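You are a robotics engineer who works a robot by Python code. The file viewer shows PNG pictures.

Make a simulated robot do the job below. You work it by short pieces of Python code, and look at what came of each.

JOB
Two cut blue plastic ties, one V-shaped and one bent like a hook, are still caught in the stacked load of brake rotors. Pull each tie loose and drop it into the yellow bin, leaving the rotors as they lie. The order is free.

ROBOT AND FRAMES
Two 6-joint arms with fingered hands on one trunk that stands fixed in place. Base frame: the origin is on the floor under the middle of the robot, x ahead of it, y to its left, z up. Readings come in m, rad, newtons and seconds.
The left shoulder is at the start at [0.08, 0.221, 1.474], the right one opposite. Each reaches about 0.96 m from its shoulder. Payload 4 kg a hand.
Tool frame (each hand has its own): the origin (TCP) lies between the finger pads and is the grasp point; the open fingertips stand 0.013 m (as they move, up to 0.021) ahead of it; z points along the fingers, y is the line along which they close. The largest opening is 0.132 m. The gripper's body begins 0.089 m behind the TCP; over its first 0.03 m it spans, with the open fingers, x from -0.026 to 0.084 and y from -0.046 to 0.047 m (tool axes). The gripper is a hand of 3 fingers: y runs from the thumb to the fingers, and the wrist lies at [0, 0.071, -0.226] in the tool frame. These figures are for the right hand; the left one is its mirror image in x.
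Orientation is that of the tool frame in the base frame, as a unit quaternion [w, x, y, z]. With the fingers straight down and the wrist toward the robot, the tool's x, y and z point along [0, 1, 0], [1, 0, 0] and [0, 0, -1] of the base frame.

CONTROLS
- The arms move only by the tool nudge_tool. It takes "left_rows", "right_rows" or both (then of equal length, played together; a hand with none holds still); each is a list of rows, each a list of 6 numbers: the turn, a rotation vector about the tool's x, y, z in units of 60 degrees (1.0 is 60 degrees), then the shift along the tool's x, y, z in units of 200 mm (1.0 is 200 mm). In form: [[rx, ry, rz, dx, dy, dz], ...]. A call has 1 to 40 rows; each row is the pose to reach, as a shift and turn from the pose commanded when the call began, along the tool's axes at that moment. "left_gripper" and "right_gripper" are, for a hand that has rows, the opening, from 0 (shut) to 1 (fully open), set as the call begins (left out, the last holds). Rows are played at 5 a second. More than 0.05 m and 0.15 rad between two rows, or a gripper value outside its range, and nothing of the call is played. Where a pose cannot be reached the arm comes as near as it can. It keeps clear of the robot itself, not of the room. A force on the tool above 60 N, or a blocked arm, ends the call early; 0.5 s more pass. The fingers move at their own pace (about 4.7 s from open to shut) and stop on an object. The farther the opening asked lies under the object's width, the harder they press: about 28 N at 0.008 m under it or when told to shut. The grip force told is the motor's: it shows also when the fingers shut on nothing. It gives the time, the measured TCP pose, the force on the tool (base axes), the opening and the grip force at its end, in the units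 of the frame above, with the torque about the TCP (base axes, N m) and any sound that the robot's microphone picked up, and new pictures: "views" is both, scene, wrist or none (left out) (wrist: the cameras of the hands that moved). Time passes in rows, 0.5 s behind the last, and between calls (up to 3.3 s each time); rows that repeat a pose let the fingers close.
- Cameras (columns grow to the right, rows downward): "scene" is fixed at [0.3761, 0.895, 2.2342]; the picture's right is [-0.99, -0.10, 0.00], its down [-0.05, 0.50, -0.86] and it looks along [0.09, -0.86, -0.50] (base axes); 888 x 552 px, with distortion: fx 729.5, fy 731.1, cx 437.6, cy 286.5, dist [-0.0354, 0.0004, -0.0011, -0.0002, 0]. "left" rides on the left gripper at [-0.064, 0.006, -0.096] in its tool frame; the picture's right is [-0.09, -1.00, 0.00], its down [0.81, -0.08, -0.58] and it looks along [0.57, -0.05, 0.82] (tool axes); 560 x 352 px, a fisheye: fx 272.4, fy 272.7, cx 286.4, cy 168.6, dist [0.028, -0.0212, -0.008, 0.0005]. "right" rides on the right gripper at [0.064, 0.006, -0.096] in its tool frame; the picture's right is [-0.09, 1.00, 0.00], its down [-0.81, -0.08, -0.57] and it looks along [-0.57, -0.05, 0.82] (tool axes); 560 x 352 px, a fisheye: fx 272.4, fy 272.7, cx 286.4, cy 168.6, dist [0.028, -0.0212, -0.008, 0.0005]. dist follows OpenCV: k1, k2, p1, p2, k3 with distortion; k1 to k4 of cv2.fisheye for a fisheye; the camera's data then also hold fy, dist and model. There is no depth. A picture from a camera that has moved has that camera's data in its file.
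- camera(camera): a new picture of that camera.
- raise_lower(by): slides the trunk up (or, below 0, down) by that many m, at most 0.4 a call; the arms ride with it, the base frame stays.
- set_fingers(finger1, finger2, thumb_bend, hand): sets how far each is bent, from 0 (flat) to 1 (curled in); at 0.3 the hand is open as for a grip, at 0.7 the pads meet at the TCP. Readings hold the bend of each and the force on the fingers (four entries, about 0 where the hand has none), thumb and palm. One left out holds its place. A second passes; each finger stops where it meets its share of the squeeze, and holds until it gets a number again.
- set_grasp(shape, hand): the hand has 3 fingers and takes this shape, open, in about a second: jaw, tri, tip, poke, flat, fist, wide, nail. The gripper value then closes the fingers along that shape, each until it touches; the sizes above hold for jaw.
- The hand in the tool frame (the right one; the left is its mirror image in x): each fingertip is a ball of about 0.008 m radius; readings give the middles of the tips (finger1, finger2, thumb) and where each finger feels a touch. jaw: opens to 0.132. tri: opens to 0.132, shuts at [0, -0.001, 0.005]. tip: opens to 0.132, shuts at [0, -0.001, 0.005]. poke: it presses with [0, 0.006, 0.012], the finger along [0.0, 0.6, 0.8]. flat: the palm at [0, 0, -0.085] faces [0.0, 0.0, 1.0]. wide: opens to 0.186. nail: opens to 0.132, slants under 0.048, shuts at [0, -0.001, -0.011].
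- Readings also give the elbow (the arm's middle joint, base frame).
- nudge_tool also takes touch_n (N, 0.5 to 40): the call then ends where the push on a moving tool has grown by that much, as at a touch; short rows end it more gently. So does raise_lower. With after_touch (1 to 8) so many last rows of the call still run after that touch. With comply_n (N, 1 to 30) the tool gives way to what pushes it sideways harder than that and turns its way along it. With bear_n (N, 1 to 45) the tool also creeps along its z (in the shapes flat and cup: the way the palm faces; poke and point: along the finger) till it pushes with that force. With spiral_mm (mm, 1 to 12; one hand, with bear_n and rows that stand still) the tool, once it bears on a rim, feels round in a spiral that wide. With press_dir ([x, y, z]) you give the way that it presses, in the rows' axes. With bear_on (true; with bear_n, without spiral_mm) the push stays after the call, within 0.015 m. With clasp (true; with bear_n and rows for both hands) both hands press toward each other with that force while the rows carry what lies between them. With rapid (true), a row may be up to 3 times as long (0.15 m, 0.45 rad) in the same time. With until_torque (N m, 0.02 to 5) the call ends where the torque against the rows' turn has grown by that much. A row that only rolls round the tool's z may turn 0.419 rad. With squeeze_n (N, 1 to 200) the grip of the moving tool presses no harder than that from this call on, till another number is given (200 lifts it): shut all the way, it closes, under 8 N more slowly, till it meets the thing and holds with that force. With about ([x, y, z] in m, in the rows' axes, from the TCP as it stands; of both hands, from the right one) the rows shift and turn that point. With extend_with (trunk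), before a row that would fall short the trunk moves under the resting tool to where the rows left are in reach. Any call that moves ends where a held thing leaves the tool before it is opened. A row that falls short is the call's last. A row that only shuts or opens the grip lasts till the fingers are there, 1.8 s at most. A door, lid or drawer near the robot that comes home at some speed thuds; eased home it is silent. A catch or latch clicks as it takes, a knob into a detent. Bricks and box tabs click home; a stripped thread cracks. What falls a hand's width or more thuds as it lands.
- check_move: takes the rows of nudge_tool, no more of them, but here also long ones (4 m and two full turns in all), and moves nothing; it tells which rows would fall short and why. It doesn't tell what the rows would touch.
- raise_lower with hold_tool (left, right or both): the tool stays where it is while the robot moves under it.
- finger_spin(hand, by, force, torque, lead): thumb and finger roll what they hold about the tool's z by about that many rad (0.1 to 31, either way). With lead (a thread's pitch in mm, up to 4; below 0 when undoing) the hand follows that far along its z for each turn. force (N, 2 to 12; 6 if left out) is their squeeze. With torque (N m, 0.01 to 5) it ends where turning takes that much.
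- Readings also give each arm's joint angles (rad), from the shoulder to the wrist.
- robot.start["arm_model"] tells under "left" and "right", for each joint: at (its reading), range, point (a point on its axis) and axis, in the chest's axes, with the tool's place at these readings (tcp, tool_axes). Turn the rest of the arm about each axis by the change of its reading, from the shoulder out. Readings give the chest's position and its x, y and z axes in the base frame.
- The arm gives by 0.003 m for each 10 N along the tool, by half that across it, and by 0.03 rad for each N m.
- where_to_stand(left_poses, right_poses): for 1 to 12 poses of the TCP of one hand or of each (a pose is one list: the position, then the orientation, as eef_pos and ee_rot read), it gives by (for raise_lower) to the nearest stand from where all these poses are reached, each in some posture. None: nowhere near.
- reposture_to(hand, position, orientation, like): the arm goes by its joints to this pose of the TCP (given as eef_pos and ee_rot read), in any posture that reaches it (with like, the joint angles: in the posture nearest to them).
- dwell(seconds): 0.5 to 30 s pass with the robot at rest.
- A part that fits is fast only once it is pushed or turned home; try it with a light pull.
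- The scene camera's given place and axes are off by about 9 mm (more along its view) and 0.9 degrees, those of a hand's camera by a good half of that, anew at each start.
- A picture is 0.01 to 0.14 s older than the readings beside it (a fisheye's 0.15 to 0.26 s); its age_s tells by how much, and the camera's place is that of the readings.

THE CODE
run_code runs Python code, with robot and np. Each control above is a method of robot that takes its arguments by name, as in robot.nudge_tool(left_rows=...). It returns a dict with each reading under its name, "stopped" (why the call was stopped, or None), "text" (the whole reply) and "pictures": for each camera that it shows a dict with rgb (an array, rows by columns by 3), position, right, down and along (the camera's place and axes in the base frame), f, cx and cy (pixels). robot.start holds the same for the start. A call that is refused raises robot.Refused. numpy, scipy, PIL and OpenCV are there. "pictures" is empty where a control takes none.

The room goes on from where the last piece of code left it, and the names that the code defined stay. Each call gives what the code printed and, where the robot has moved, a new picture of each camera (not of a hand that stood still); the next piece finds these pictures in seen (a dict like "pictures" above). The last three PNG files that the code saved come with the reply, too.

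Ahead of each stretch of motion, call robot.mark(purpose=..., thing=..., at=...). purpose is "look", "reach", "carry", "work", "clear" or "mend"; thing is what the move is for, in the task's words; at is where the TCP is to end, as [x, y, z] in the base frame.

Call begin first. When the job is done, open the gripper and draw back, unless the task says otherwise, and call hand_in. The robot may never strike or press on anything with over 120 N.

Request:
begin()

```text
The code runs in /workdir/runs/start0.
t: 0.0
left_eef_pos: [0.5321, 0.6856, 1.0428]
left_ee_rot: [-0.003, 0.685, 0.685, 0.247]
left_ft_force: [-0.6, 0.0, -0.3]
left_wrist_torque: [0.0, 0.0, 0.0]
left_finger_gap: 0.1318
left_grip_force: 0.1
left_shape: jaw
left_bend: [0.3, 0.3, 0.3]
left_finger forces: [0.0, 0.1, 0.1, 0.0, 0.0, 0.0]
left_fingertips: [[-0.0118, 0.0737, 0.0052], [0.0123, 0.074, 0.0055], [0.0002, -0.0749, 0.0035]]
left_joint angles: [0.716, 0.616, 0.0, 1.293, -0.51, -1.932, -0.768]
left_elbow: [0.2652, 0.3836, 1.1877]
right_eef_pos: [0.2005, -0.2727, 1.7883]
right_ee_rot: [0.0, 0.707, 0.707, -0.002]
right_ft_force: [0.5, 0.7, 0.6]
right_wrist_torque: [-0.02, 0.0, 0.03]
right_finger_gap: 0.1319
right_grip_force: 0.0
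right_shape: jaw
right_bend: [0.3, 0.3, 0.3]
right_finger forces: [0.0, 0.0, 0.1, 0.0, 0.0, 0.0]
right_fingertips: [[0.0118, 0.0741, 0.0057], [-0.0124, 0.0739, 0.0044], [-0.0004, -0.0747, 0.0042]]
right_joint angles: [0.278, 2.084, 0.0, 1.508, 0.197, 2.005, -0.131]
right_elbow: [0.3782, -0.3051, 1.6918]
trunk travel left (down, up): [-0.726, 0.114]
chest position: [0.0043, 0.002, 1.4738]
chest axes: [[1.0, -0.0002, -0.0026], [0.0002, 1.0, -0.0008], [0.0026, 0.0008, 1.0]]
at 0 s; pictures: scene, right, left
```

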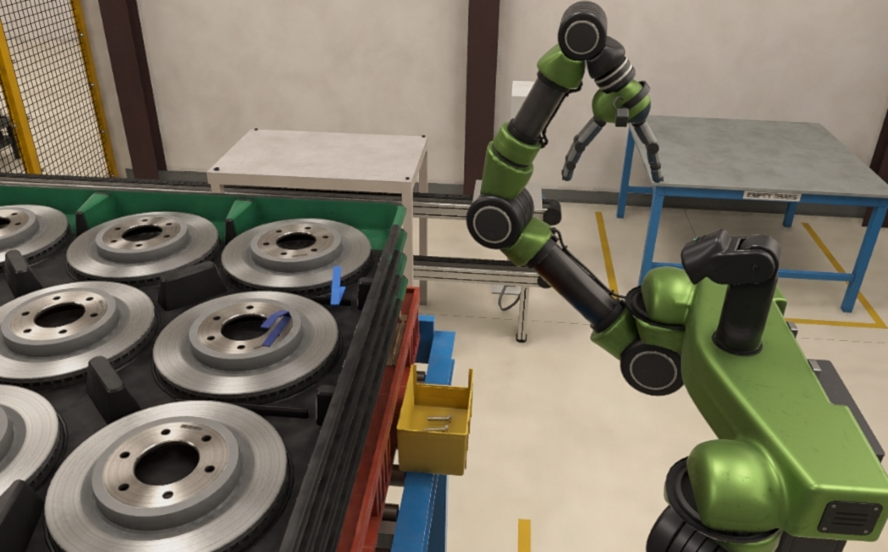

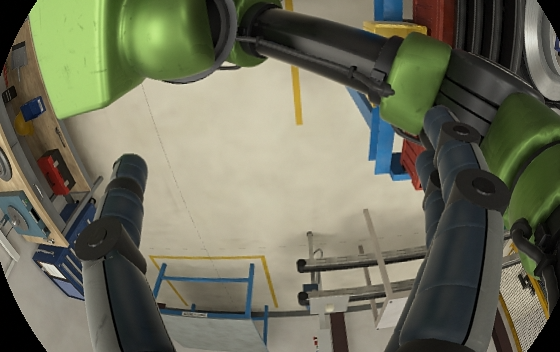

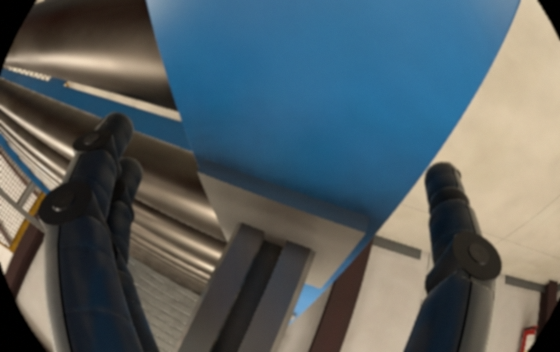

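```python
from PIL import Image
import cv2
s=robot.start
print(s.keys())
for k,v in s.items():
    if k not in('pictures','text'): print(k,v)
P=s['pictures']
for c,p in P.items():
    print(c,{k:v for k,v in p.items() if k!='rgb'})
im=Image.fromarray(P['scene']['rgb'])
im.crop((200,220,440,400)).resize((1200,900),Image.LANCZOS).save('a.png')
im.crop((340,300,560,552)).resize((880,1008),Image.LANCZOS).save('b.png')
im.resize((1776,1104),Image.LANCZOS).save('c.png')
```

```text
dict_keys(['stopped', 'text', 't', 'left_eef_pos', 'left_ee_rot', 'left_ft_force', 'left_wrist_torque', 'left_finger_gap', 'left_grip_force', 'left_shape', 'left_bend', 'left_finger forces', 'left_fingertips', 'left_joint angles', 'left_elbow', 'right_eef_pos', 'right_ee_rot', 'right_ft_force', 'right_wrist_torque', 'right_finger_gap', 'right_grip_force', 'right_shape', 'right_bend', 'right_finger forces', 'right_fingertips', 'right_joint angles', 'right_elbow', 'trunk travel left (down, up)', 'chest position', 'chest axes', 'pictures', 'arm_model'])
stopped None
t 0.0
left_eef_pos [0.5321, 0.6856, 1.0428]
left_ee_rot [-0.003, 0.685, 0.685, 0.247]
left_ft_force [-0.6, 0.0, -0.3]
left_wrist_torque [0.0, 0.0, 0.0]
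left_finger_gap 0.1318
left_grip_force 0.1
left_shape jaw
left_bend [0.3, 0.3, 0.3]
left_finger forces [0.0, 0.1, 0.1, 0.0, 0.0, 0.0]
left_fingertips [[-0.0118, 0.0737, 0.0052], [0.0123, 0.074, 0.0055], [0.0002, -0.0749, 0.0035]]
left_joint angles [0.716, 0.616, 0.0, 1.293, -0.51, -1.932, -0.768]
left_elbow [0.2652, 0.3836, 1.1877]
right_eef_pos [0.2005, -0.2727, 1.7883]
right_ee_rot [0.0, 0.707, 0.707, -0.002]
right_ft_force [0.5, 0.7, 0.6]
right_wrist_torque [-0.02, 0.0, 0.03]
right_finger_gap 0.1319
right_grip_force 0.0
right_shape jaw
right_bend [0.3, 0.3, 0.3]
right_finger forces [0.0, 0.0, 0.1, 0.0, 0.0, 0.0]
right_fingertips [[0.0118, 0.0741, 0.0057], [-0.0124, 0.0739, 0.0044], [-0.0004, -0.0747, 0.0042]]
right_joint angles [0.278, 2.084, 0.0, 1.508, 0.197, 2.005, -0.131]
right_elbow [0.3782, -0.3051, 1.6918]
trunk travel left (down, up) [-0.726, 0.114]
chest position [0.0043, 0.002, 1.4738]
chest axes [[1.0, -0.0002, -0.0026], [0.0002, 1.0, -0.0008], [0.0026, 0.0008, 1.0]]
arm_model {'left': {'at': [0.71541, 0.61523, 0.0, 1.29242, -0.50929, -1.9319, -0.7676], 'range': [[-1.8675, 1.8675], [-1.15192, 2.16421], [0.0, 0.0], [0.03491, 2.56563], [-2.86234, 2.86234], [-2.00713, 2.00713], [-3.00197, 3.00197]], 'point': [[0.0758, 0.2196, 0.1041], [0.0761, 0.2197, 0.0005], [0.1254, 0.2624, -0.0912], [0.2636, 0.3822, -0.2832], [0.3511, 0.4582, -0.2826], [0.5165, 0.6021, -0.2051], [0.4924, 0.6233, -0.2673]], 'axis': [[-0.0026, -0.0008, 1.0], [0.6559, -0.7548, 0.0012], [0.0, 0.0, 0.0], [0.6559, -0.7548, 0.0012], [-0.7115, -0.6188, -0.3329], [0.6956, -0.553, -0.4587], [0.3447, -0.3033, 0.8884]], 'slides': [False, False, False, False, False, False, False], 'tcp': [0.5264, 0.6841, -0.4266], 'tool_axes': [[-0.0627, 0.9368, 0.3441], [0.939, -0.0614, 0.3383], [0.338, 0.3444, -0.8759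]]}, 'right': {'at': [0.27838, 2.0834, 0.0, 1.50727, 0.19652, 2.00503, -0.13107], 'range': [[-1.8675, 1.8675], [-1.15192, 2.16421], [0.0, 0.0], [0.03491, 2.56563], [-2.86234, 2.86234], [-2.00713, 2.00713], [-3.00197, 3.00197]], 'point': [[0.0758, -0.222, 0.1038], [0.0761, -0.2219, 0.0002], [0.1702, -0.2489, 0.0556], [0.3719, -0.3068, 0.2179], [0.3587, -0.3032, 0.3329], [0.2611, -0.2756, 0.5422], [0.2162, -0.2756, 0.4885]], 'axis': [[0.0026, 0.0008, -1.0], [-0.2747, -0.9615, -0.0014], [0.0, 0.0, 0.0], [-0.2747, -0.9615, -0.0014], [-0.4198, 0.1186, 0.8998], [-0.1005, -0.9914, 0.0838], [-0.6417, 0.0002, -0.767]], 'slides': [False, False, False, False, False, False, False], 'tcp': [0.1907, -0.2756, 0.3165], 'tool_axes': [[0.0002, 1.0, 0.0001], [1.0, -0.0002, 0.0014], [0.0014, 0.0001, -1.0]]}}
scene {'position': array([0.3761, 0.895 , 2.2342]), 'right': array([-0.9949, -0.101 ,  0.    ]), 'down': array([-0.0508,  0.5003, -0.8644]), 'along': array([ 0.0873, -0.8599, -0.5029]), 'f': 729.5, 'cx': 437.6, 'cy': 286.5, 'fy': 731.1, 'dist': array([-0.0354,  0.0004, -0.0011, -0.0002,  0.    ]), 'model': 'radial', 'age_s': 0.098}
right {'position': array([ 0.2059, -0.2074,  1.8838]), 'right': array([ 0.9954, -0.0948, -0.0047]), 'down': array([-0.0748, -0.8141,  0.5758]), 'along': array([-0.0584, -0.5729, -0.8176]), 'f': 272.4, 'cx': 286.4, 'cy': 168.6, 'fy': 272.7, 'dist': array([ 0.028 , -0.0212, -0.008 ,  0.0005]), 'model': 'fisheye', 'age_s': 0.193}
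left {'position': array([0.5095, 0.5926, 1.1076]), 'right': array([-0.9309, -0.0265, -0.3642]), 'down': array([-0.3133,  0.5702,  0.7595]), 'along': array([ 0.1876,  0.8211, -0.5391]), 'f': 272.4, 'cx': 286.4, 'cy': 168.6, 'fy': 272.7, 'dist': array([ 0.028 , -0.0212, -0.008 ,  0.0005]), 'model': 'fisheye', 'age_s': 0.208}
at 0 s; pictures: a.png, b.png, c.png
```

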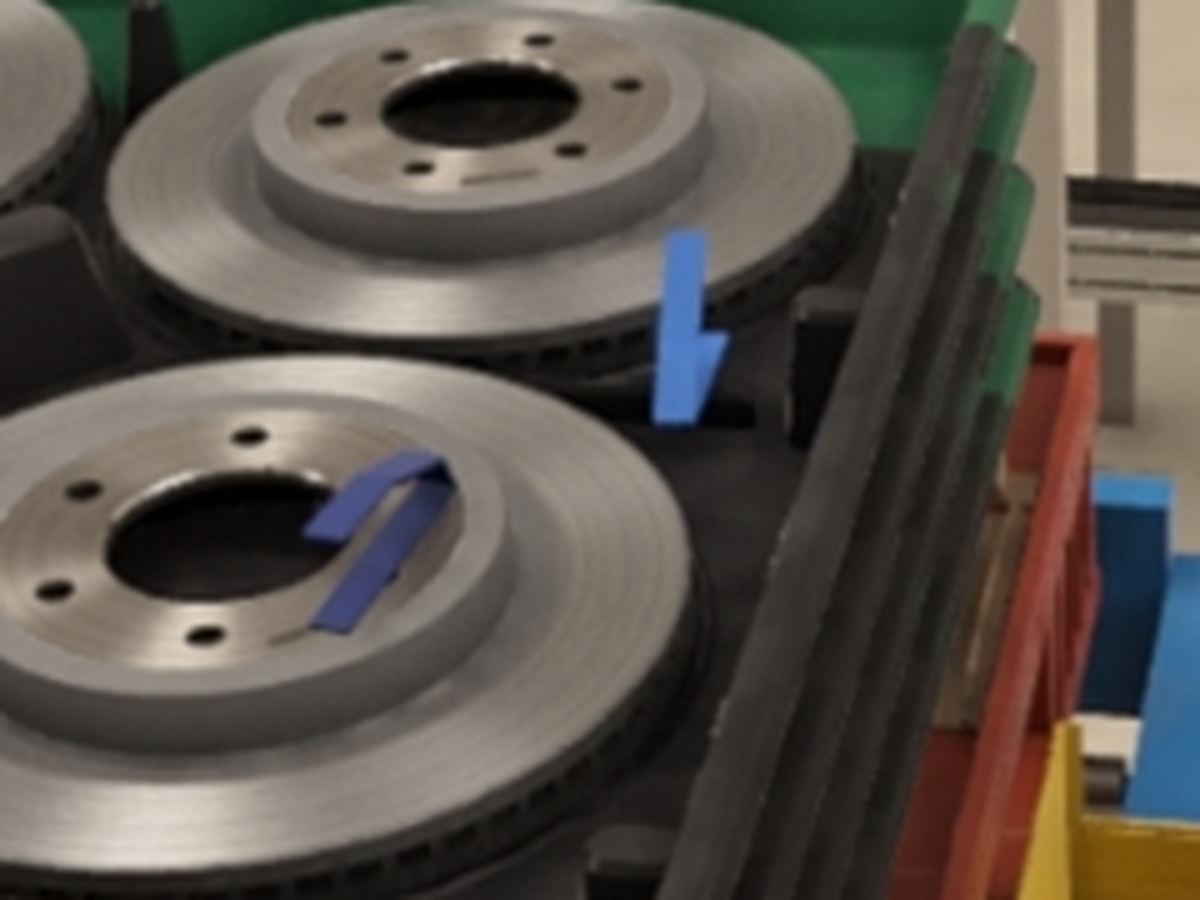

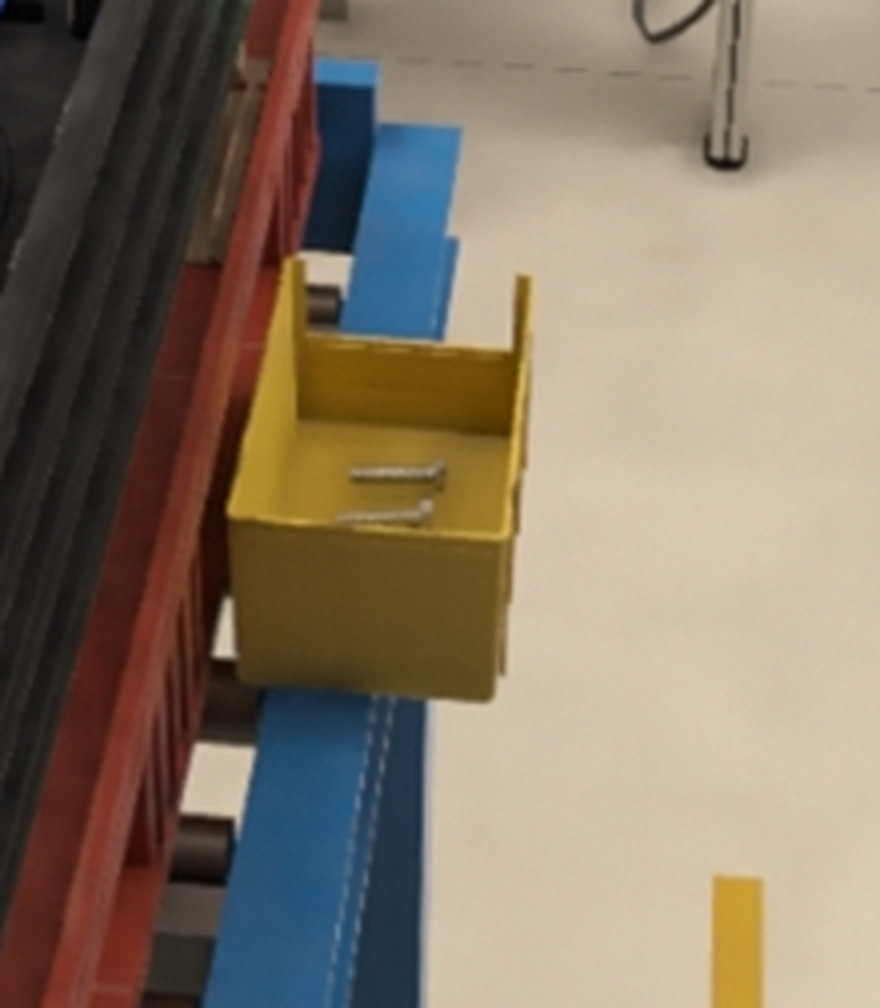

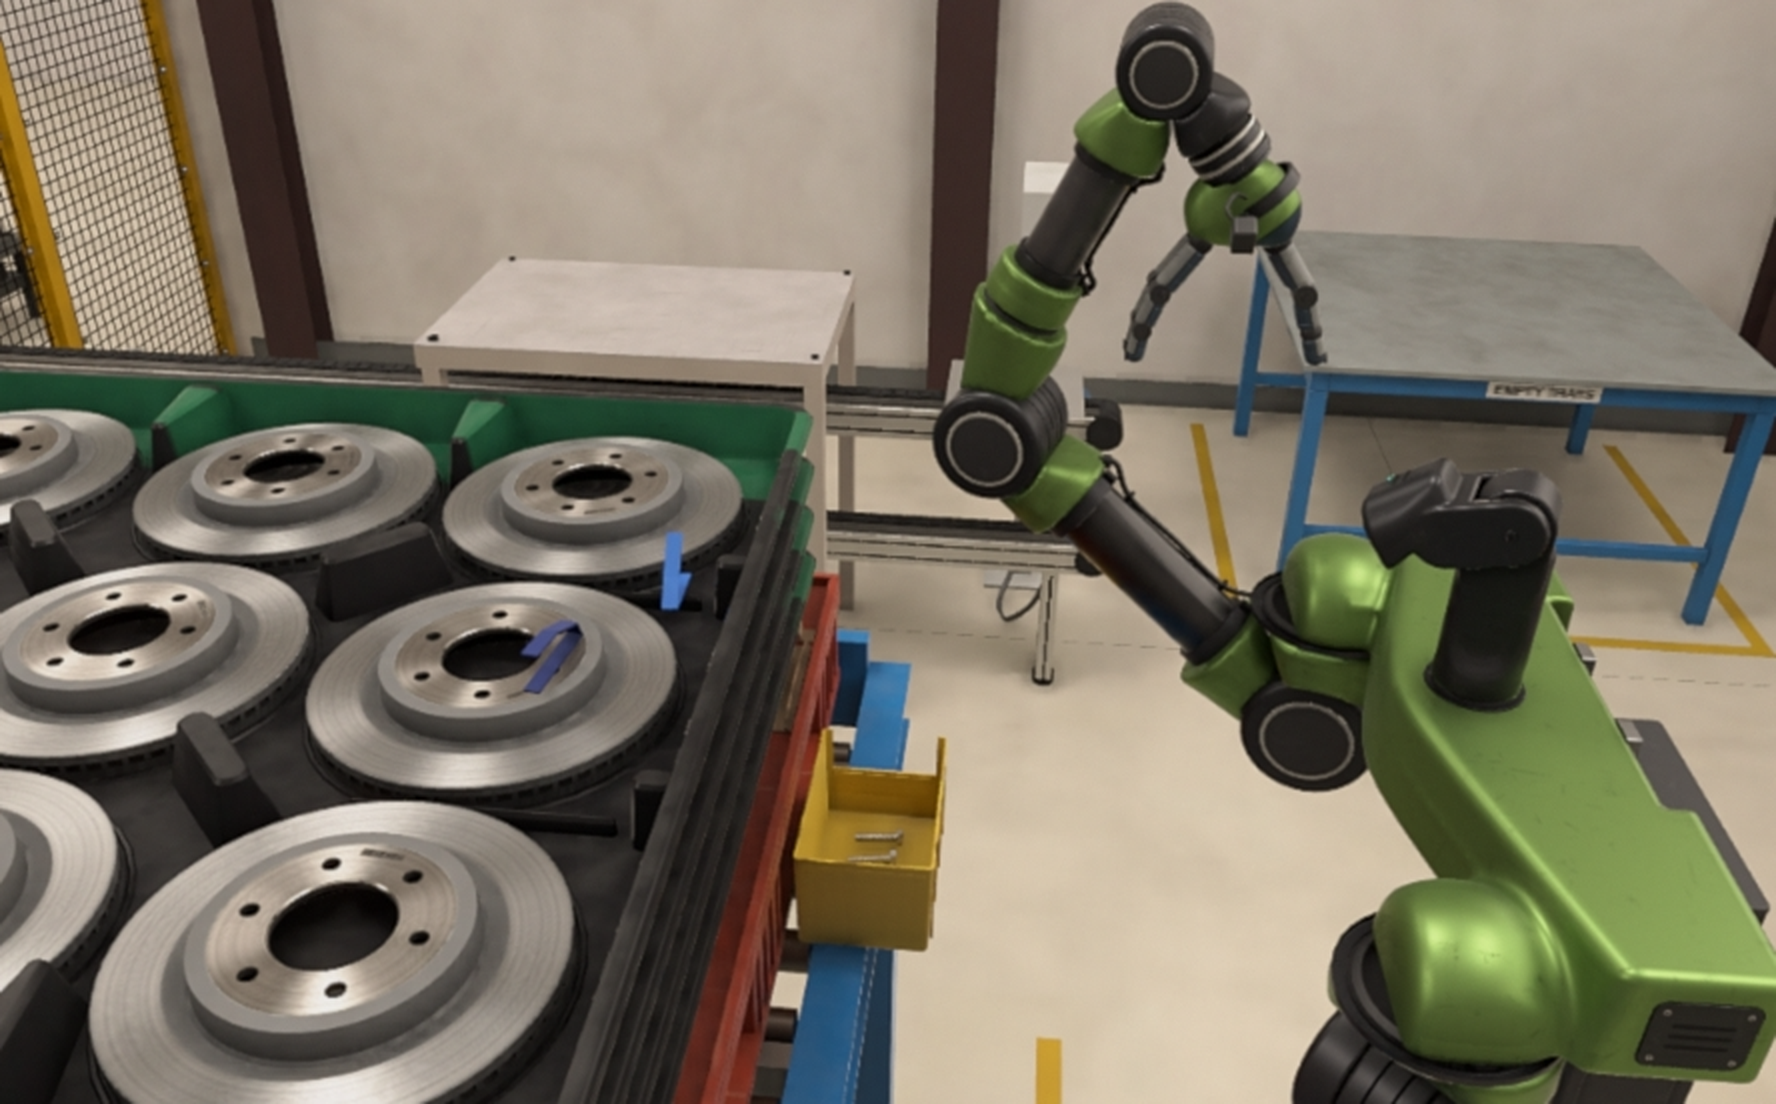

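```python
from scipy.spatial.transform import Rotation as Rot
from scipy.optimize import least_squares
np.set_printoptions(precision=4,suppress=True)
def Kmat(p): return np.array([[p['f'],0,p['cx']],[0,p['fy'],p['cy']],[0,0,1.]])
def Rc(p): return np.array([p['right'],p['down'],p['along']],float)
def ray(p,u,v):
    pt=np.array([[[u,v]]],float)
    if p['model']=='fisheye': n=cv2.fisheye.undistortPoints(pt,Kmat(p),np.array(p['dist'],float))[0,0]
    else: n=cv2.undistortPoints(pt,Kmat(p),np.array(p['dist'],float))[0,0]
    d=Rc(p).T@np.array([n[0],n[1],1.]); return np.array(p['position'],float),d/np.linalg.norm(d)
def proj(p,X):
    X=np.atleast_2d(np.array(X,float)); c=(X-p['position'])@Rc(p).T
    if p['model']=='fisheye':
        r=np.hypot(c[:,0],c[:,1]); th=np.arctan2(r,c[:,2]); k=p['dist']
        td=th*(1+k[0]*th**2+k[1]*th**4+k[2]*th**6+k[3]*th**8)
        return np.c_[p['f']*td*c[:,0]/np.maximum(r,1e-9)+p['cx'],p['fy']*td*c[:,1]/np.maximum(r,1e-9)+p['cy']]
    return cv2.projectPoints(c,np.zeros(3),np.zeros(3),Kmat(p),np.array(p['dist'],float))[0][:,0]
def atz(p,u,v,z):
    o,d=ray(p,u,v); return o+d*(z-o[2])/d[2]
def tri(*obs):
    A=np.zeros((3,3));b=np.zeros(3);rs=[ray(*o) for o in obs]
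    for o,d in rs:
        M=np.eye(3)-np.outer(d,d);A+=M;b+=M@o
    X=np.linalg.solve(A,b)
    return X,[round(float(np.linalg.norm(np.cross(X-o,d))),4) for o,d in rs]
def zoom(p,box,name,k=6,grid=10):
    im=Image.fromarray(p['rgb']).crop(box).resize(((box[2]-box[0])*k,(box[3]-box[1])*k),Image.BICUBIC)
    a=np.array(im)
    if grid:
        for u in range((box[0]//grid+1)*grid,box[2],grid):
            x=int((u-box[0]+.5)*k); cv2.line(a,(x,0),(x,8),(255,255,0),1); cv2.putText(a,str(u),(x-12,20),0,.35,(255,255,0),1)
        for v in range((box[1]//grid+1)*grid,box[3],grid):
            y=int((v-box[1]+.5)*k); cv2.line(a,(0,y),(8,y),(255,255,0),1); cv2.putText(a,str(v),(10,y+4),0,.35,(255,255,0),1)
    Image.fromarray(a).save(name)
S0=P['scene'];R0=P['right'];L0=P['left']
zoom(R0,(330,0,560,200),'a.png',5)
zoom(S0,(240,250,360,360),'b.png',9)
for z in (1.2,1.25,1.3,1.35,1.4,1.45):
    print(z,atz(S0,335,304,z),atz(S0,266,345,z),atz(S0,247,327,z), np.linalg.norm(atz(S0,153,350,z)-atz(S0,338,336,z)))
```

```text
1.2 [ 0.8227 -0.7516  1.2   ] [ 0.9504 -0.5434  1.2   ] [ 1.0238 -0.6172  1.2   ] 0.45402156074932815
1.25 [ 0.8011 -0.672   1.25  ] [ 0.9226 -0.4738  1.25  ] [ 0.9925 -0.5441  1.25  ] 0.43207118554388757
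1.3 [ 0.7795 -0.5924  1.3   ] [ 0.8948 -0.4043  1.3   ] [ 0.9612 -0.471   1.3   ] 0.4101208103384474
1.35 [ 0.7579 -0.5128  1.35  ] [ 0.8671 -0.3347  1.35  ] [ 0.9299 -0.3979  1.35  ] 0.38817043513300703
1.4 [ 0.7363 -0.4332  1.4   ] [ 0.8393 -0.2652  1.4   ] [ 0.8985 -0.3247  1.4   ] 0.3662200599275668
1.45 [ 0.7147 -0.3536  1.45  ] [ 0.8115 -0.1957  1.45  ] [ 0.8672 -0.2516  1.45  ] 0.3442696847221264
at 0 s; pictures: a.png, b.png
```

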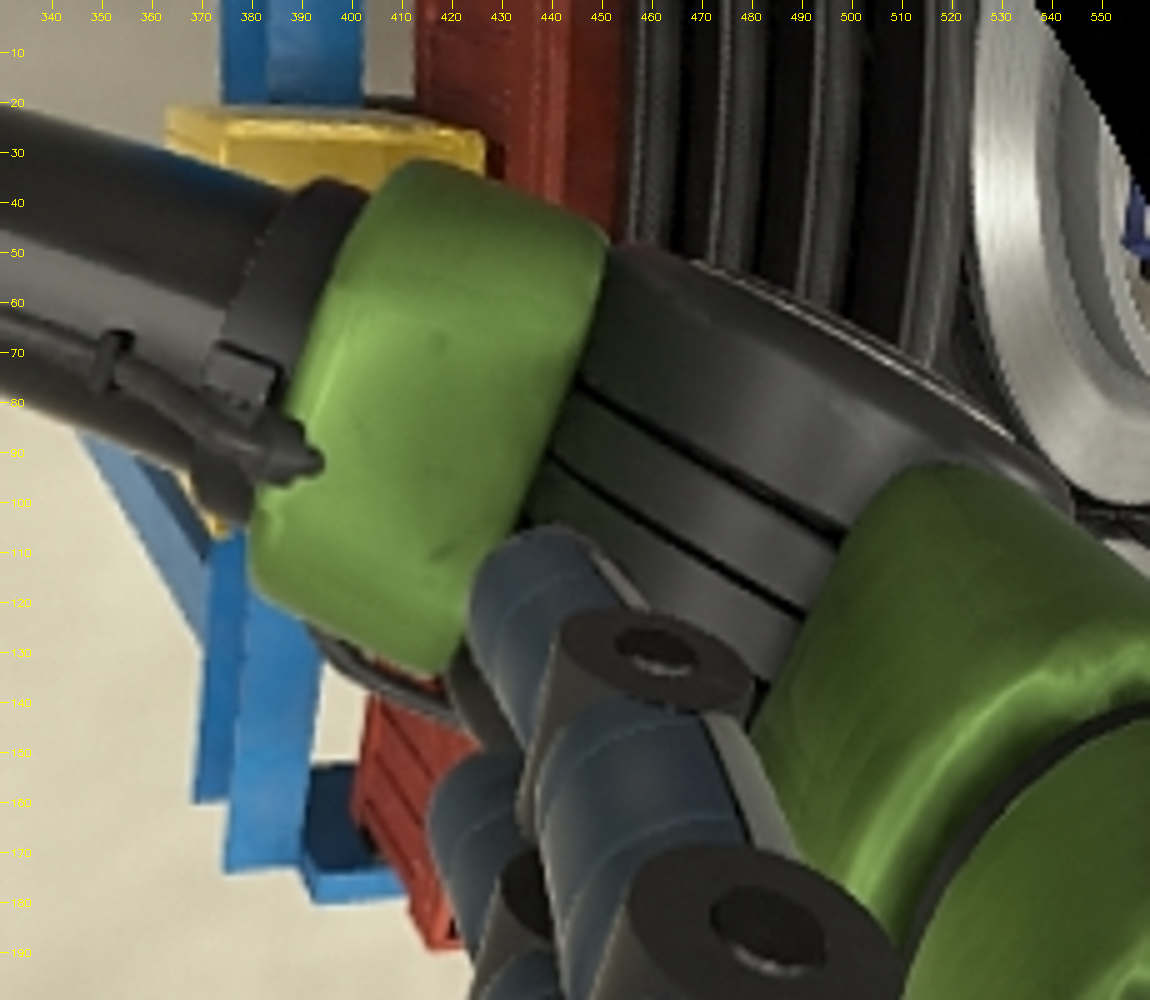

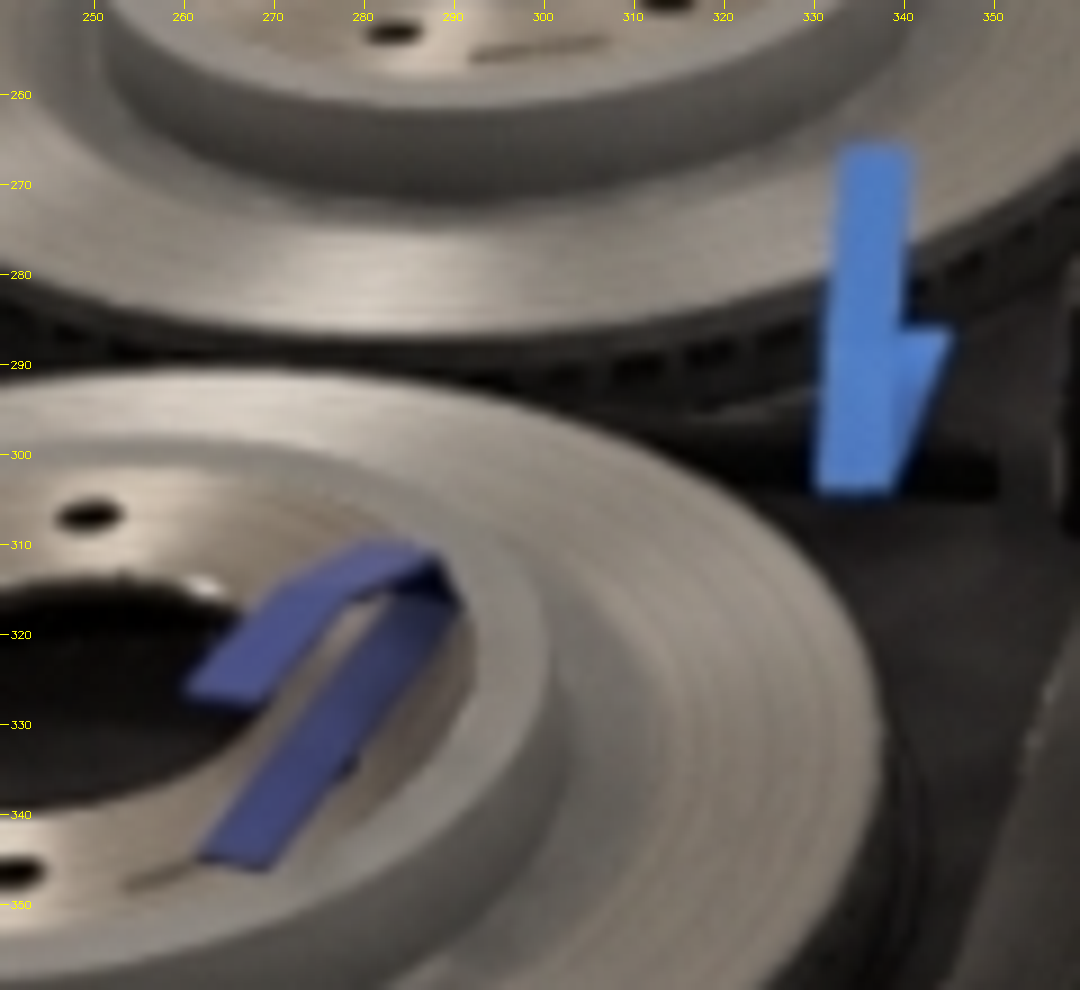

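```python
print('hook',tri((S0,288,314),(R0,557,48)))
print('bin',tri((S0,398,429),(R0,426,26)),tri((S0,467,434),(R0,375,24)),tri((S0,463,474),(R0,363,21)))
print('blue corner',tri((S0,340+460/4,300+128/4),(R0,374.5,173.5)), tri((S0,340+376/4,300+62/4),(R0,392,180)))
print('red corner',tri((S0,419,287.5),(R0,415.5,189)))
sp=[(338,332),(330,313),(300,295.5),(260,290.5),(200,304),(153.5,352),(175,385),(235,395),(300,380),(330,355)]
rp=[(524.5,10),(524.3,30),(526,55),(535,85),(548,98),(556,100)]
def res(x):
    return [np.linalg.norm(atz(S0,*q,x[2])[:2]-x[:2])-x[3] for q in sp]+[np.linalg.norm(atz(R0,*q,x[2])[:2]-x[:2])-x[3] for q in rp]
r=least_squares(res,[.85,-.2,1.45,.17]);print(r.x,r.fun)
```

```text
hook (array([ 0.7732, -0.2399,  1.4848]), [0.0086, 0.0086])
bin (array([ 0.5728, -0.2777,  1.187 ]), [0.0088, 0.0088]) (array([ 0.4259, -0.2779,  1.1884]), [0.0075, 0.0075]) (array([ 0.4293, -0.2815,  1.0677]), [0.0108, 0.0108])
blue corner (array([ 0.4937, -0.8436,  1.0627]), [0.0107, 0.0107]) (array([ 0.5537, -0.8476,  1.1097]), [0.0128, 0.0128])
red corner (array([ 0.5919, -0.7967,  1.2303]), [0.0101, 0.0101])
[ 0.8461 -0.2054  1.4551  0.1738] [-0.007  -0.0056  0.0003  0.0069  0.0066  0.0006 -0.0011 -0.0046 -0.0016
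 -0.0061  0.0112  0.0084  0.0075  0.0028 -0.0066 -0.0117]
at 0 s; pictures: none, as the robot has not moved
```

```python
def q2R(q): return Rot.from_quat([q[1],q[2],q[3],q[0]]).as_matrix()
def R2q(R): q=Rot.from_matrix(R).as_quat(); return [q[3],q[0],q[1],q[2]]
AM=s['arm_model']['right']
CH=np.array(s['chest position']); CA=np.array(s['chest axes']).T
def fk(q,ch=None):
    ch=CH if ch is None else ch
    R=np.eye(3);t=np.zeros(3);pts=[]
    for i in range(7):
        p=np.array(AM['point'][i]);a=np.array(AM['axis'][i])
        pts.append(ch+CA@(R@p+t))
        if np.linalg.norm(a)<.1: continue
        Ri=Rot.from_rotvec(a/np.linalg.norm(a)*(q[i]-AM['at'][i])).as_matrix()
        t=R@(p-Ri@p)+t;R=R@Ri
    return ch+CA@(R@np.array(AM['tcp'])+t),CA@R@np.array(AM['tool_axes']).T,np.array(pts)
idx=[0,1,3,4,5,6];lo=np.array(AM['range'])[idx,0];hi=np.array(AM['range'])[idx,1]
def ik(p,R,q0,ch=None):
    def f(x):
        q=np.zeros(7);q[idx]=x;a,b,_=fk(q,ch)
        return np.r_[a-p,.3*Rot.from_matrix(b@R.T).as_rotvec()]
    r=least_squares(f,np.clip(np.array(q0)[idx],lo+1e-4,hi-1e-4),bounds=(lo,hi))
    q=np.zeros(7);q[idx]=r.x
    return q,np.linalg.norm(r.fun)
RD=np.array([[0,1,0],[1,0,0],[0,0,-1.]]).T
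def ori(yaw=0,pitch=0,roll=0):
    # yaw about tool axis first, then lean fingers forward (+x) by pitch, and toward +y by roll
    return Rot.from_euler('x',roll,degrees=True).as_matrix()@Rot.from_euler('y',-pitch,degrees=True).as_matrix()@Rot.from_euler('z',yaw,degrees=True).as_matrix()@RD
q0=np.array(s['right_joint angles'])
print(fk(q0))
Rr=q2R(s['right_ee_rot']);tips=np.array(s['right_eef_pos'])+np.array(s['right_fingertips'])@Rr.T
print(proj(S0,tips),proj(S0,fk(q0)[2]))
zoom(S0,(545,80,685,200),'a.png',8)
for dz in (0,.1):
  for name,p in (('hookpre',[.77,-.24,1.6]),('hook',[.78,-.23,1.49]),('V',[.72,-.39,1.48]),('bin',[.5,-.38,1.22])):
    for yaw,pitch in((0,0),(0,20),(90,0),(90,30),(-90,0),(-90,30)):
        q,e=ik(np.array(p),ori(yaw,pitch),[0,1.5,0,.6,0,1.5,0],CH+[0,0,dz])
        print(dz,name,yaw,pitch,q.round(2),round(e,4),fk(q,CH+[0,0,dz])[2][3].round(3))
```

```text
(array([ 0.1955, -0.2734,  1.79  ]), array([[-0.0004,  1.    , -0.    ],
       [ 1.    ,  0.0004, -0.0013],
       [-0.0013, -0.    , -1.    ]]), array([[ 0.0803, -0.2199,  1.5776],
       [ 0.0804, -0.2199,  1.474 ],
       [ 0.1746, -0.2468,  1.5292],
       [ 0.3766, -0.3046,  1.6912],
       [ 0.3636, -0.3008,  1.8062],
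       [ 0.2662, -0.273 ,  2.0156],
       [ 0.2213, -0.2731,  1.9619]]))
[[568.3953 176.5399]
 [567.813  170.4741]
 [658.2089 176.2741]] [[671.6639 300.7191]
 [662.3504 349.7388]
 [611.896  313.2021]
 [505.0254 213.243 ]
 [515.7348 152.6722]
 [586.8751  29.7469]
 [612.6978  66.2571]]
0 hookpre 0 0 [0.   1.94 0.   0.03 2.86 2.01 2.92] 0.2284 [ 0.416 -0.22   1.645]
0 hookpre 0 20 [-0.02  1.99  0.    0.03  2.86  2.01  2.99] 0.1459 [ 0.408 -0.212  1.661]
0 hookpre 90 0 [-0.08  1.95  0.    0.21  2.35  1.98  1.26] 0.0445 [ 0.414 -0.194  1.648]
0 hookpre 90 30 [-0.09  1.59  0.    1.03  2.31  1.99  1.25] 0.0 [ 0.453 -0.187  1.519]
0 hookpre -90 0 [ 0.14  1.95  0.    0.21 -2.34  2.01 -1.3 ] 0.0476 [ 0.411 -0.265  1.649]
0 hookpre -90 30 [ 0.16  1.6   0.    0.99 -2.27  2.01 -1.29] 0.0 [ 0.45  -0.278  1.523]
0 hook 0 0 [-0.02  1.8   0.    0.03  2.86  2.01  2.96] 0.1913 [ 0.436 -0.213  1.598]
0 hook 0 20 [-0.04  1.85  0.    0.03  2.86  2.01  3.  ] 0.1177 [ 0.43  -0.207  1.615]
0 hook 90 0 [-0.09  1.8   0.    0.21  2.38  1.93  1.35] 0.0173 [ 0.435 -0.189  1.598]
0 hook 90 30 [-0.1   1.32  0.    1.25  2.31  1.97  1.29] 0.0 [ 0.451 -0.182  1.418]
0 hook -90 0 [ 0.12  1.8   0.    0.21 -2.38  1.94 -1.37] 0.0189 [ 0.434 -0.261  1.598]
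0 hook -90 30 [ 0.14  1.33  0.    1.23 -2.29  1.98 -1.31] 0.0 [ 0.45  -0.271  1.42 ]
0 V 0 0 [0.26 1.8  0.   0.03 2.86 2.01 2.68] 0.1798 [ 0.425 -0.311  1.596]
0 V 0 20 [0.24 1.85 0.   0.03 2.86 2.01 2.72] 0.1175 [ 0.42  -0.304  1.613]
0 V 90 0 [0.15 1.57 0.   0.71 2.36 2.01 0.96] 0.0115 [ 0.451 -0.278  1.512]
0 V 90 30 [0.19 1.21 0.   1.52 2.48 1.99 1.07] 0.0 [ 0.438 -0.287  1.377]
0 V -90 0 [ 0.35  1.88  0.    0.03 -2.4   2.01 -1.6 ] 0.0181 [ 0.405 -0.34   1.623]
0 V -90 30 [ 0.43  1.25  0.    1.31 -2.08  2.01 -1.39] 0.0383 [ 0.414 -0.374  1.393]
0 bin 0 0 [0.08 0.85 0.   2.51 0.47 2.01 0.24] 0.3368 [ 0.386 -0.245  1.255]
0 bin 0 20 [0.02 1.05 0.   2.57 0.38 2.01 0.23] 0.3543 [ 0.425 -0.228  1.322]
0 bin 90 0 [0.2  0.44 0.   2.09 2.28 2.01 0.73] 0.0575 [ 0.269 -0.259  1.15 ]
0 bin 90 30 [0.28 0.27 0.   2.42 2.56 1.94 1.05] 0.0 [ 0.213 -0.259  1.123]
0 bin -90 0 [ 0.49  0.39  0.    1.99 -2.1   2.01 -1.22] 0.1585 [ 0.236 -0.303  1.141]
0 bin -90 30 [ 0.62  0.25  0.    2.26 -2.02  2.01 -1.54] 0.0615 [ 0.187 -0.296  1.12 ]
0.1 hookpre 0 0 [-0.    1.82  0.    0.03  2.86  2.01  2.94] 0.196 [ 0.435 -0.219  1.702]
0.1 hookpre 0 20 [-0.02  1.87  0.    0.03  2.86  2.01  3.  ] 0.1231 [ 0.428 -0.212  1.719]
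0.1 hookpre 90 0 [-0.07  1.82  0.    0.21  2.38  1.94  1.32] 0.0119 [ 0.433 -0.194  1.704]
0.1 hookpre 90 30 [-0.09  1.33  0.    1.28  2.31  1.99  1.26] 0.0 [ 0.452 -0.187  1.52 ]
0.1 hookpre -90 0 [ 0.13  1.82  0.    0.21 -2.37  1.97 -1.37] 0.015 [ 0.431 -0.267  1.703]
0.1 hookpre -90 30 [ 0.16  1.33  0.    1.26 -2.27  2.01 -1.29] 0.0 [ 0.449 -0.278  1.523]
0.1 hook 0 0 [-0.02  1.68  0.    0.03  2.86  2.01  2.97] 0.1576 [ 0.449 -0.212  1.654]
0.1 hook 0 20 [-0.03  1.73  0.    0.03  2.86  2.01  3.  ] 0.0981 [ 0.444 -0.207  1.672]
0.1 hook 90 0 [-0.09  1.56  0.    0.44  2.38  1.95  1.35] 0.0 [ 0.454 -0.188  1.608]
0.1 hook 90 30 [-0.1   1.1   0.    1.39  2.34  1.91  1.36] 0.0 [ 0.43  -0.184  1.437]
0.1 hook -90 0 [ 0.11  1.59  0.    0.38 -2.39  1.94 -1.39] 0.0 [ 0.452 -0.263  1.618]
0.1 hook -90 30 [ 0.14  1.1   0.    1.37 -2.32  1.92 -1.38] 0.0 [ 0.429 -0.268  1.439]
0.1 V 0 0 [0.25 1.67 0.   0.03 2.86 2.01 2.72] 0.1429 [ 0.438 -0.31   1.649]
0.1 V 0 20 [0.23 1.72 0.   0.03 2.86 2.01 2.75] 0.0965 [ 0.435 -0.305  1.668]
0.1 V 90 0 [0.15 1.29 0.   1.   2.36 2.01 0.96] 0.0078 [ 0.447 -0.277  1.507]
0.1 V 90 30 [0.19 0.98 0.   1.64 2.51 1.91 1.14] 0.0 [ 0.408 -0.282  1.398]
0.1 V -90 0 [ 0.36  1.74  0.    0.03 -2.43  1.99 -1.7 ] 0.0178 [ 0.42  -0.348  1.675]
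0.1 V -90 30 [ 0.43  1.04  0.    1.45 -2.13  2.01 -1.48] 0.022 [ 0.392 -0.362  1.416]
0.1 bin 0 0 [0.38 0.12 0.   1.87 2.76 2.01 2.48] 0.2286 [ 0.156 -0.251  1.206]
0.1 bin 0 20 [0.02 0.95 0.   2.57 0.4  2.01 0.25] 0.418 [ 0.407 -0.227  1.386]
0.1 bin 90 0 [0.21 0.32 0.   2.02 2.37 2.01 0.89] 0.0063 [ 0.233 -0.253  1.231]
0.1 bin 90 30 [0.28 0.03 0.   2.32 2.6  1.65 1.24] 0.0 [ 0.129 -0.234  1.2  ]
0.1 bin -90 0 [ 0.46  0.27  0.    1.89 -2.3   2.01 -1.47] 0.1145 [ 0.204 -0.281  1.223]
0.1 bin -90 30 [ 0.63  0.14  0.    2.14 -2.14  2.01 -1.78] 0.024 [ 0.152 -0.272  1.208]
at 0 s; pictures: a.png
```

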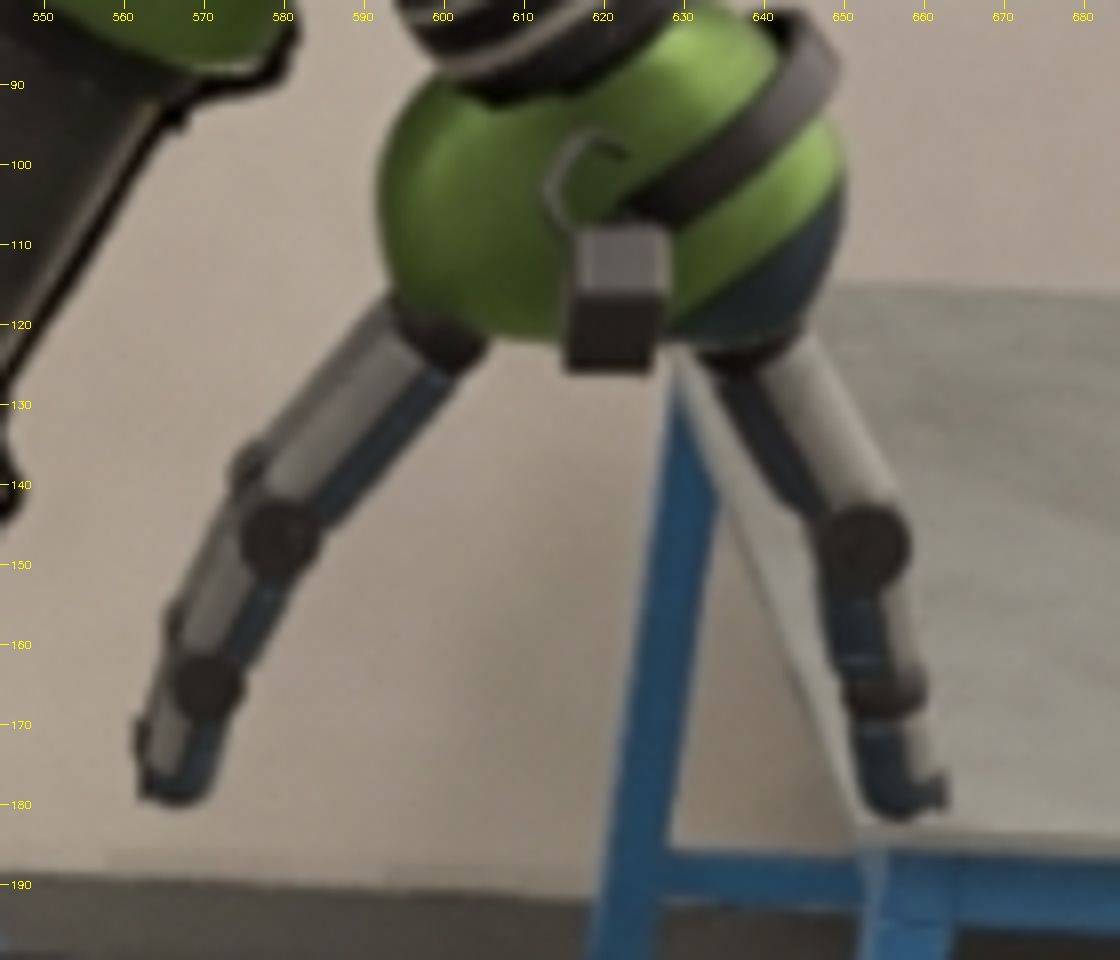

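```python
zh=1.48
print('hook flat leg',[atz(S0,*q,zh) for q in [(261.5,345),(269.3,346.3),(283,315.7),(291,316.8)]])
print('hook upper',[atz(S0,*q,zh+.025) for q in [(260,326.5),(268,327.5),(271,315),(278.5,316.3),(281,309.5),(288.5,311)]])
print('V base',[atz(S0,*q,1.425) for q in [(330.3,304),(338.7,304.3),(350.5,305),(350.5,300)]])
for z in (1.47,1.49,1.51): print('V top',z,atz(S0,337,265.5,z),'rim',atz(S0,395,226,z),atz(S0,338,400,z),atz(S0,288,550,z))
print('bin',[atz(S0,*q,1.187) for q in [(398,429),(467,434),(413.5,365),(471.5,369)]])
seeds=[[0,1.4,0,.8,a,b,c] for a in(-2.4,0,2.4) for b in(-1.4,1.4) for c in(-2,0,2)]
def allik(p,R,dz):
    out=[]
    for sd in seeds:
        q,e=ik(np.array(p),R,sd,CH+[0,0,dz])
        if e<1e-3 and not any(np.abs(q-o).max()<.05 for o in out): out.append(q)
    return out
for dz in (0,.1):
  for name,p in (('hook',[.78,-.21,1.5]),('V',[.72,-.39,1.48]),('bin',[.5,-.38,1.24])):
    for yaw,pitch in((90,10),(120,0),(150,0),(170,0)):
        print(dz,name,yaw,pitch,[(q.round(2).tolist(),fk(q,CH+[0,0,dz])[2][3].round(2).tolist()) for q in allik(p,ori(yaw,pitch),dz)])
```

```text
hook flat leg [array([ 0.803 , -0.1531,  1.48  ]), array([ 0.7877, -0.1506,  1.48  ]), array([ 0.792 , -0.2533,  1.48  ]), array([ 0.7756, -0.2511,  1.48  ])]
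hook upper [array([ 0.8097, -0.1753,  1.505 ]), array([ 0.7942, -0.1736,  1.505 ]), array([ 0.8013, -0.2153,  1.505 ]), array([ 0.786 , -0.2124,  1.505 ]), array([ 0.7882, -0.2361,  1.505 ]), array([ 0.7726, -0.2324,  1.505 ])]
V base [array([ 0.7354, -0.3924,  1.425 ]), array([ 0.7174, -0.393 ,  1.425 ]), array([ 0.692 , -0.3928,  1.425 ]), array([ 0.6961, -0.4128,  1.425 ])]
V top 1.47 [ 0.7374 -0.4802  1.47  ] rim [ 0.6411 -0.6913  1.47  ] [ 0.6344 -0.0261  1.47  ] [0.6327 0.2799 1.47  ]
V top 1.49 [ 0.728  -0.4442  1.49  ] rim [ 0.6342 -0.6498  1.49  ] [ 0.6277 -0.002   1.49  ] [0.626 0.296 1.49 ]
V top 1.51 [ 0.7185 -0.4083  1.51  ] rim [ 0.6273 -0.6082  1.51  ] [0.6209 0.0221 1.51  ] [0.6193 0.3121 1.51  ]
bin [array([ 0.5811, -0.2846,  1.187 ]), array([ 0.433 , -0.2838,  1.187 ]), array([ 0.5778, -0.5161,  1.187 ]), array([ 0.4376, -0.5141,  1.187 ])]
0 hook 90 10 [([-0.12, 1.66, 0.0, 0.56, -0.8, -2.0, -1.82], [0.45, -0.18, 1.55]), ([-0.12, 1.66, 0.0, 0.56, 2.34, 2.0, 1.33], [0.45, -0.18, 1.55])]
0 hook 120 0 [([-0.11, 1.69, 0.0, 0.49, -0.65, -1.81, -2.27], [0.45, -0.18, 1.56]), ([-0.11, 1.7, 0.0, 0.49, 2.49, 1.8, 0.87], [0.45, -0.18, 1.56])]
0 hook 150 0 [([-0.07, 1.55, 0.0, 0.82, -0.37, -1.76, -2.74], [0.46, -0.19, 1.51]), ([-0.07, 1.55, 0.0, 0.82, 2.77, 1.75, 0.41], [0.46, -0.19, 1.51])]
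0 hook 170 0 [([-0.04, 1.52, 0.0, 0.9, -0.14, -1.73, -3.0], [0.46, -0.21, 1.49])]
0 V 90 10 []
0 V 120 0 [([0.18, 1.42, 0.0, 1.07, -0.55, -1.94, -2.62], [0.45, -0.29, 1.46]), ([0.18, 1.42, 0.0, 1.07, 2.59, 1.94, 0.52], [0.45, -0.29, 1.46])]
0 V 150 0 [([0.23, 1.38, 0.0, 1.19, -0.2, -1.88, -2.97], [0.45, -0.31, 1.44])]
0 V 170 0 []
0 bin 90 10 []
0 bin 120 0 []
0 bin 150 0 []
0 bin 170 0 []
0.1 hook 90 10 []
0.1 hook 120 0 [([-0.11, 1.39, 0.0, 0.85, -0.66, -1.84, -2.3], [0.45, -0.18, 1.54]), ([-0.11, 1.39, 0.0, 0.85, 2.49, 1.84, 0.84], [0.45, -0.18, 1.54])]
0.1 hook 150 0 [([-0.07, 1.3, 0.0, 1.06, -0.37, -1.74, -2.73], [0.45, -0.19, 1.51]), ([-0.07, 1.3, 0.0, 1.06, 2.77, 1.74, 0.41], [0.45, -0.19, 1.51])]
0.1 hook 170 0 [([-0.04, 1.27, 0.0, 1.12, -0.14, -1.7, -3.0], [0.45, -0.21, 1.5])]
0.1 V 90 10 []
0.1 V 120 0 [([0.18, 1.19, 0.0, 1.24, -0.54, -1.89, -2.59], [0.44, -0.28, 1.47]), ([0.18, 1.19, 0.0, 1.24, 2.6, 1.89, 0.55], [0.44, -0.28, 1.47])]
0.1 V 150 0 [([0.23, 1.15, 0.0, 1.35, -0.19, -1.82, -2.96], [0.43, -0.3, 1.46])]
0.1 V 170 0 []
0.1 bin 90 10 [([0.23, 0.28, 0.0, 2.16, -0.71, -1.98, -2.18], [0.22, -0.25, 1.22]), ([0.23, 0.28, 0.0, 2.16, 2.43, 1.98, 0.96], [0.22, -0.25, 1.22])]
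0.1 bin 120 0 [([0.25, 0.3, 0.0, 2.14, -0.5, -1.87, -2.64], [0.22, -0.26, 1.23]), ([0.25, 0.3, 0.0, 2.14, 2.64, 1.87, 0.5], [0.22, -0.26, 1.23])]
0.1 bin 150 0 []
0.1 bin 170 0 [([0.4, 0.27, 0.0, 2.2, 0.15, -1.78, 3.0], [0.21, -0.27, 1.22])]
at 0 s; pictures: none, as the robot has not moved
```

```python
st={'r':s,'p':np.array(s['right_eef_pos']),'R':q2R(s['right_ee_rot'])}
def rows_of(poses):
    return [np.r_[Rot.from_matrix(st['R'].T@R).as_rotvec()/np.radians(60),st['R'].T@(np.array(p)-st['p'])/.2].tolist() for p,R in poses]
def steps(poses):
    pp=[(st['p'],st['R'])]+list(poses)
    return max(np.linalg.norm(a[0]-b[0]) for a,b in zip(pp,pp[1:])),max(Rot.from_matrix(a[1].T@b[1]).magnitude() for a,b in zip(pp,pp[1:]))
def show(r):
    print('stopped:',r['stopped'])
    for k in ('t','right_eef_pos','right_ee_rot','right_ft_force','right_finger_gap','right_grip_force','right_finger forces','right_fingertips','right_joint angles','right_elbow','chest position','left_ft_force'): print(' ',k,r.get(k))
    for k in r:
        if k not in s: print(' ',k,r[k])
def play(poses,**kw):
    r=robot.nudge_tool(right_rows=rows_of(poses),**kw); st['r']=r
    pm,Rm=np.array(r['right_eef_pos']),q2R(r['right_ee_rot'])
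    if r['stopped'] or np.linalg.norm(pm-poses[-1][0])>.01: st['p'],st['R']=pm,Rm
    else: st['p'],st['R']=np.array(poses[-1][0],float),poses[-1][1]
    show(r); print('  err',pm-poses[-1][0],Rot.from_matrix(Rm@poses[-1][1].T).as_rotvec()); return r
def ease(n,a=.25):
    t=np.arange(1,n+1)/n; v=1/(1-a)
    return np.where(t<a,v*t*t/(2*a),np.where(t>1-a,1-v*(1-t)**2/(2*a),v*(t-a/2)))
sdA=[0.2,1.4,0,1.1,2.5,1.8,.8]
for p in ([.68,-.40,1.60],[.72,-.40,1.49]):
  for o in ((90,15,0),(90,20,0),(90,25,0),(100,20,0),(90,20,-10),(90,15,-15),(90,10,-20),(80,20,-15),(90,25,10)):
    q,e=ik(np.array(p),ori(*o),sdA);print(p,o,q.round(2),round(e,4))
```

```text
[0.68, -0.4, 1.6] (90, 15, 0) [0.2  1.69 0.   0.88 2.4  2.01 0.92] 0.0375
[0.68, -0.4, 1.6] (90, 20, 0) [0.2  1.6  0.   1.08 2.4  2.01 0.91] 0.0384
[0.68, -0.4, 1.6] (90, 25, 0) [0.2  1.53 0.   1.24 2.42 2.01 0.93] 0.0363
[0.68, -0.4, 1.6] (100, 20, 0) [0.21 1.54 0.   1.22 2.47 2.01 0.77] 0.0219
[0.68, -0.4, 1.6] (90, 20, -10) [0.14 1.5  0.   1.28 2.22 2.01 0.78] 0.006
[0.68, -0.4, 1.6] (90, 15, -15) [0.1  1.52 0.   1.23 2.11 1.98 0.71] 0.0
[0.68, -0.4, 1.6] (90, 10, -20) [0.07 1.52 0.   1.16 2.   1.93 0.67] 0.0
[0.68, -0.4, 1.6] (80, 20, -15) [0.1  1.5  0.   1.26 2.07 2.01 0.87] 0.0067
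[0.68, -0.4, 1.6] (90, 25, 10) [0.28 1.68 0.   0.91 2.66 2.01 1.09] 0.0577
[0.72, -0.4, 1.49] (90, 15, 0) [0.18 1.39 0.   1.16 2.41 2.01 0.97] 0.011
[0.72, -0.4, 1.49] (90, 20, 0) [0.19 1.33 0.   1.29 2.44 2.01 0.99] 0.0072
[0.72, -0.4, 1.49] (90, 25, 0) [0.2  1.28 0.   1.4  2.46 2.01 1.02] 0.0016
[0.72, -0.4, 1.49] (100, 20, 0) [0.2  1.3  0.   1.36 2.51 1.97 0.86] 0.0
[0.72, -0.4, 1.49] (90, 20, -10) [0.13 1.28 0.   1.36 2.27 1.93 0.91] 0.0
[0.72, -0.4, 1.49] (90, 15, -15) [0.09 1.3  0.   1.28 2.15 1.9  0.86] 0.0
[0.72, -0.4, 1.49] (90, 10, -20) [0.06 1.32 0.   1.2  2.04 1.87 0.82] 0.0
[0.72, -0.4, 1.49] (80, 20, -15) [0.1  1.29 0.   1.32 2.13 1.95 1.02] 0.0
[0.72, -0.4, 1.49] (90, 25, 10) [0.26 1.33 0.   1.28 2.66 2.01 1.14] 0.0263
at 0 s; pictures: none, as the robot has not moved
```

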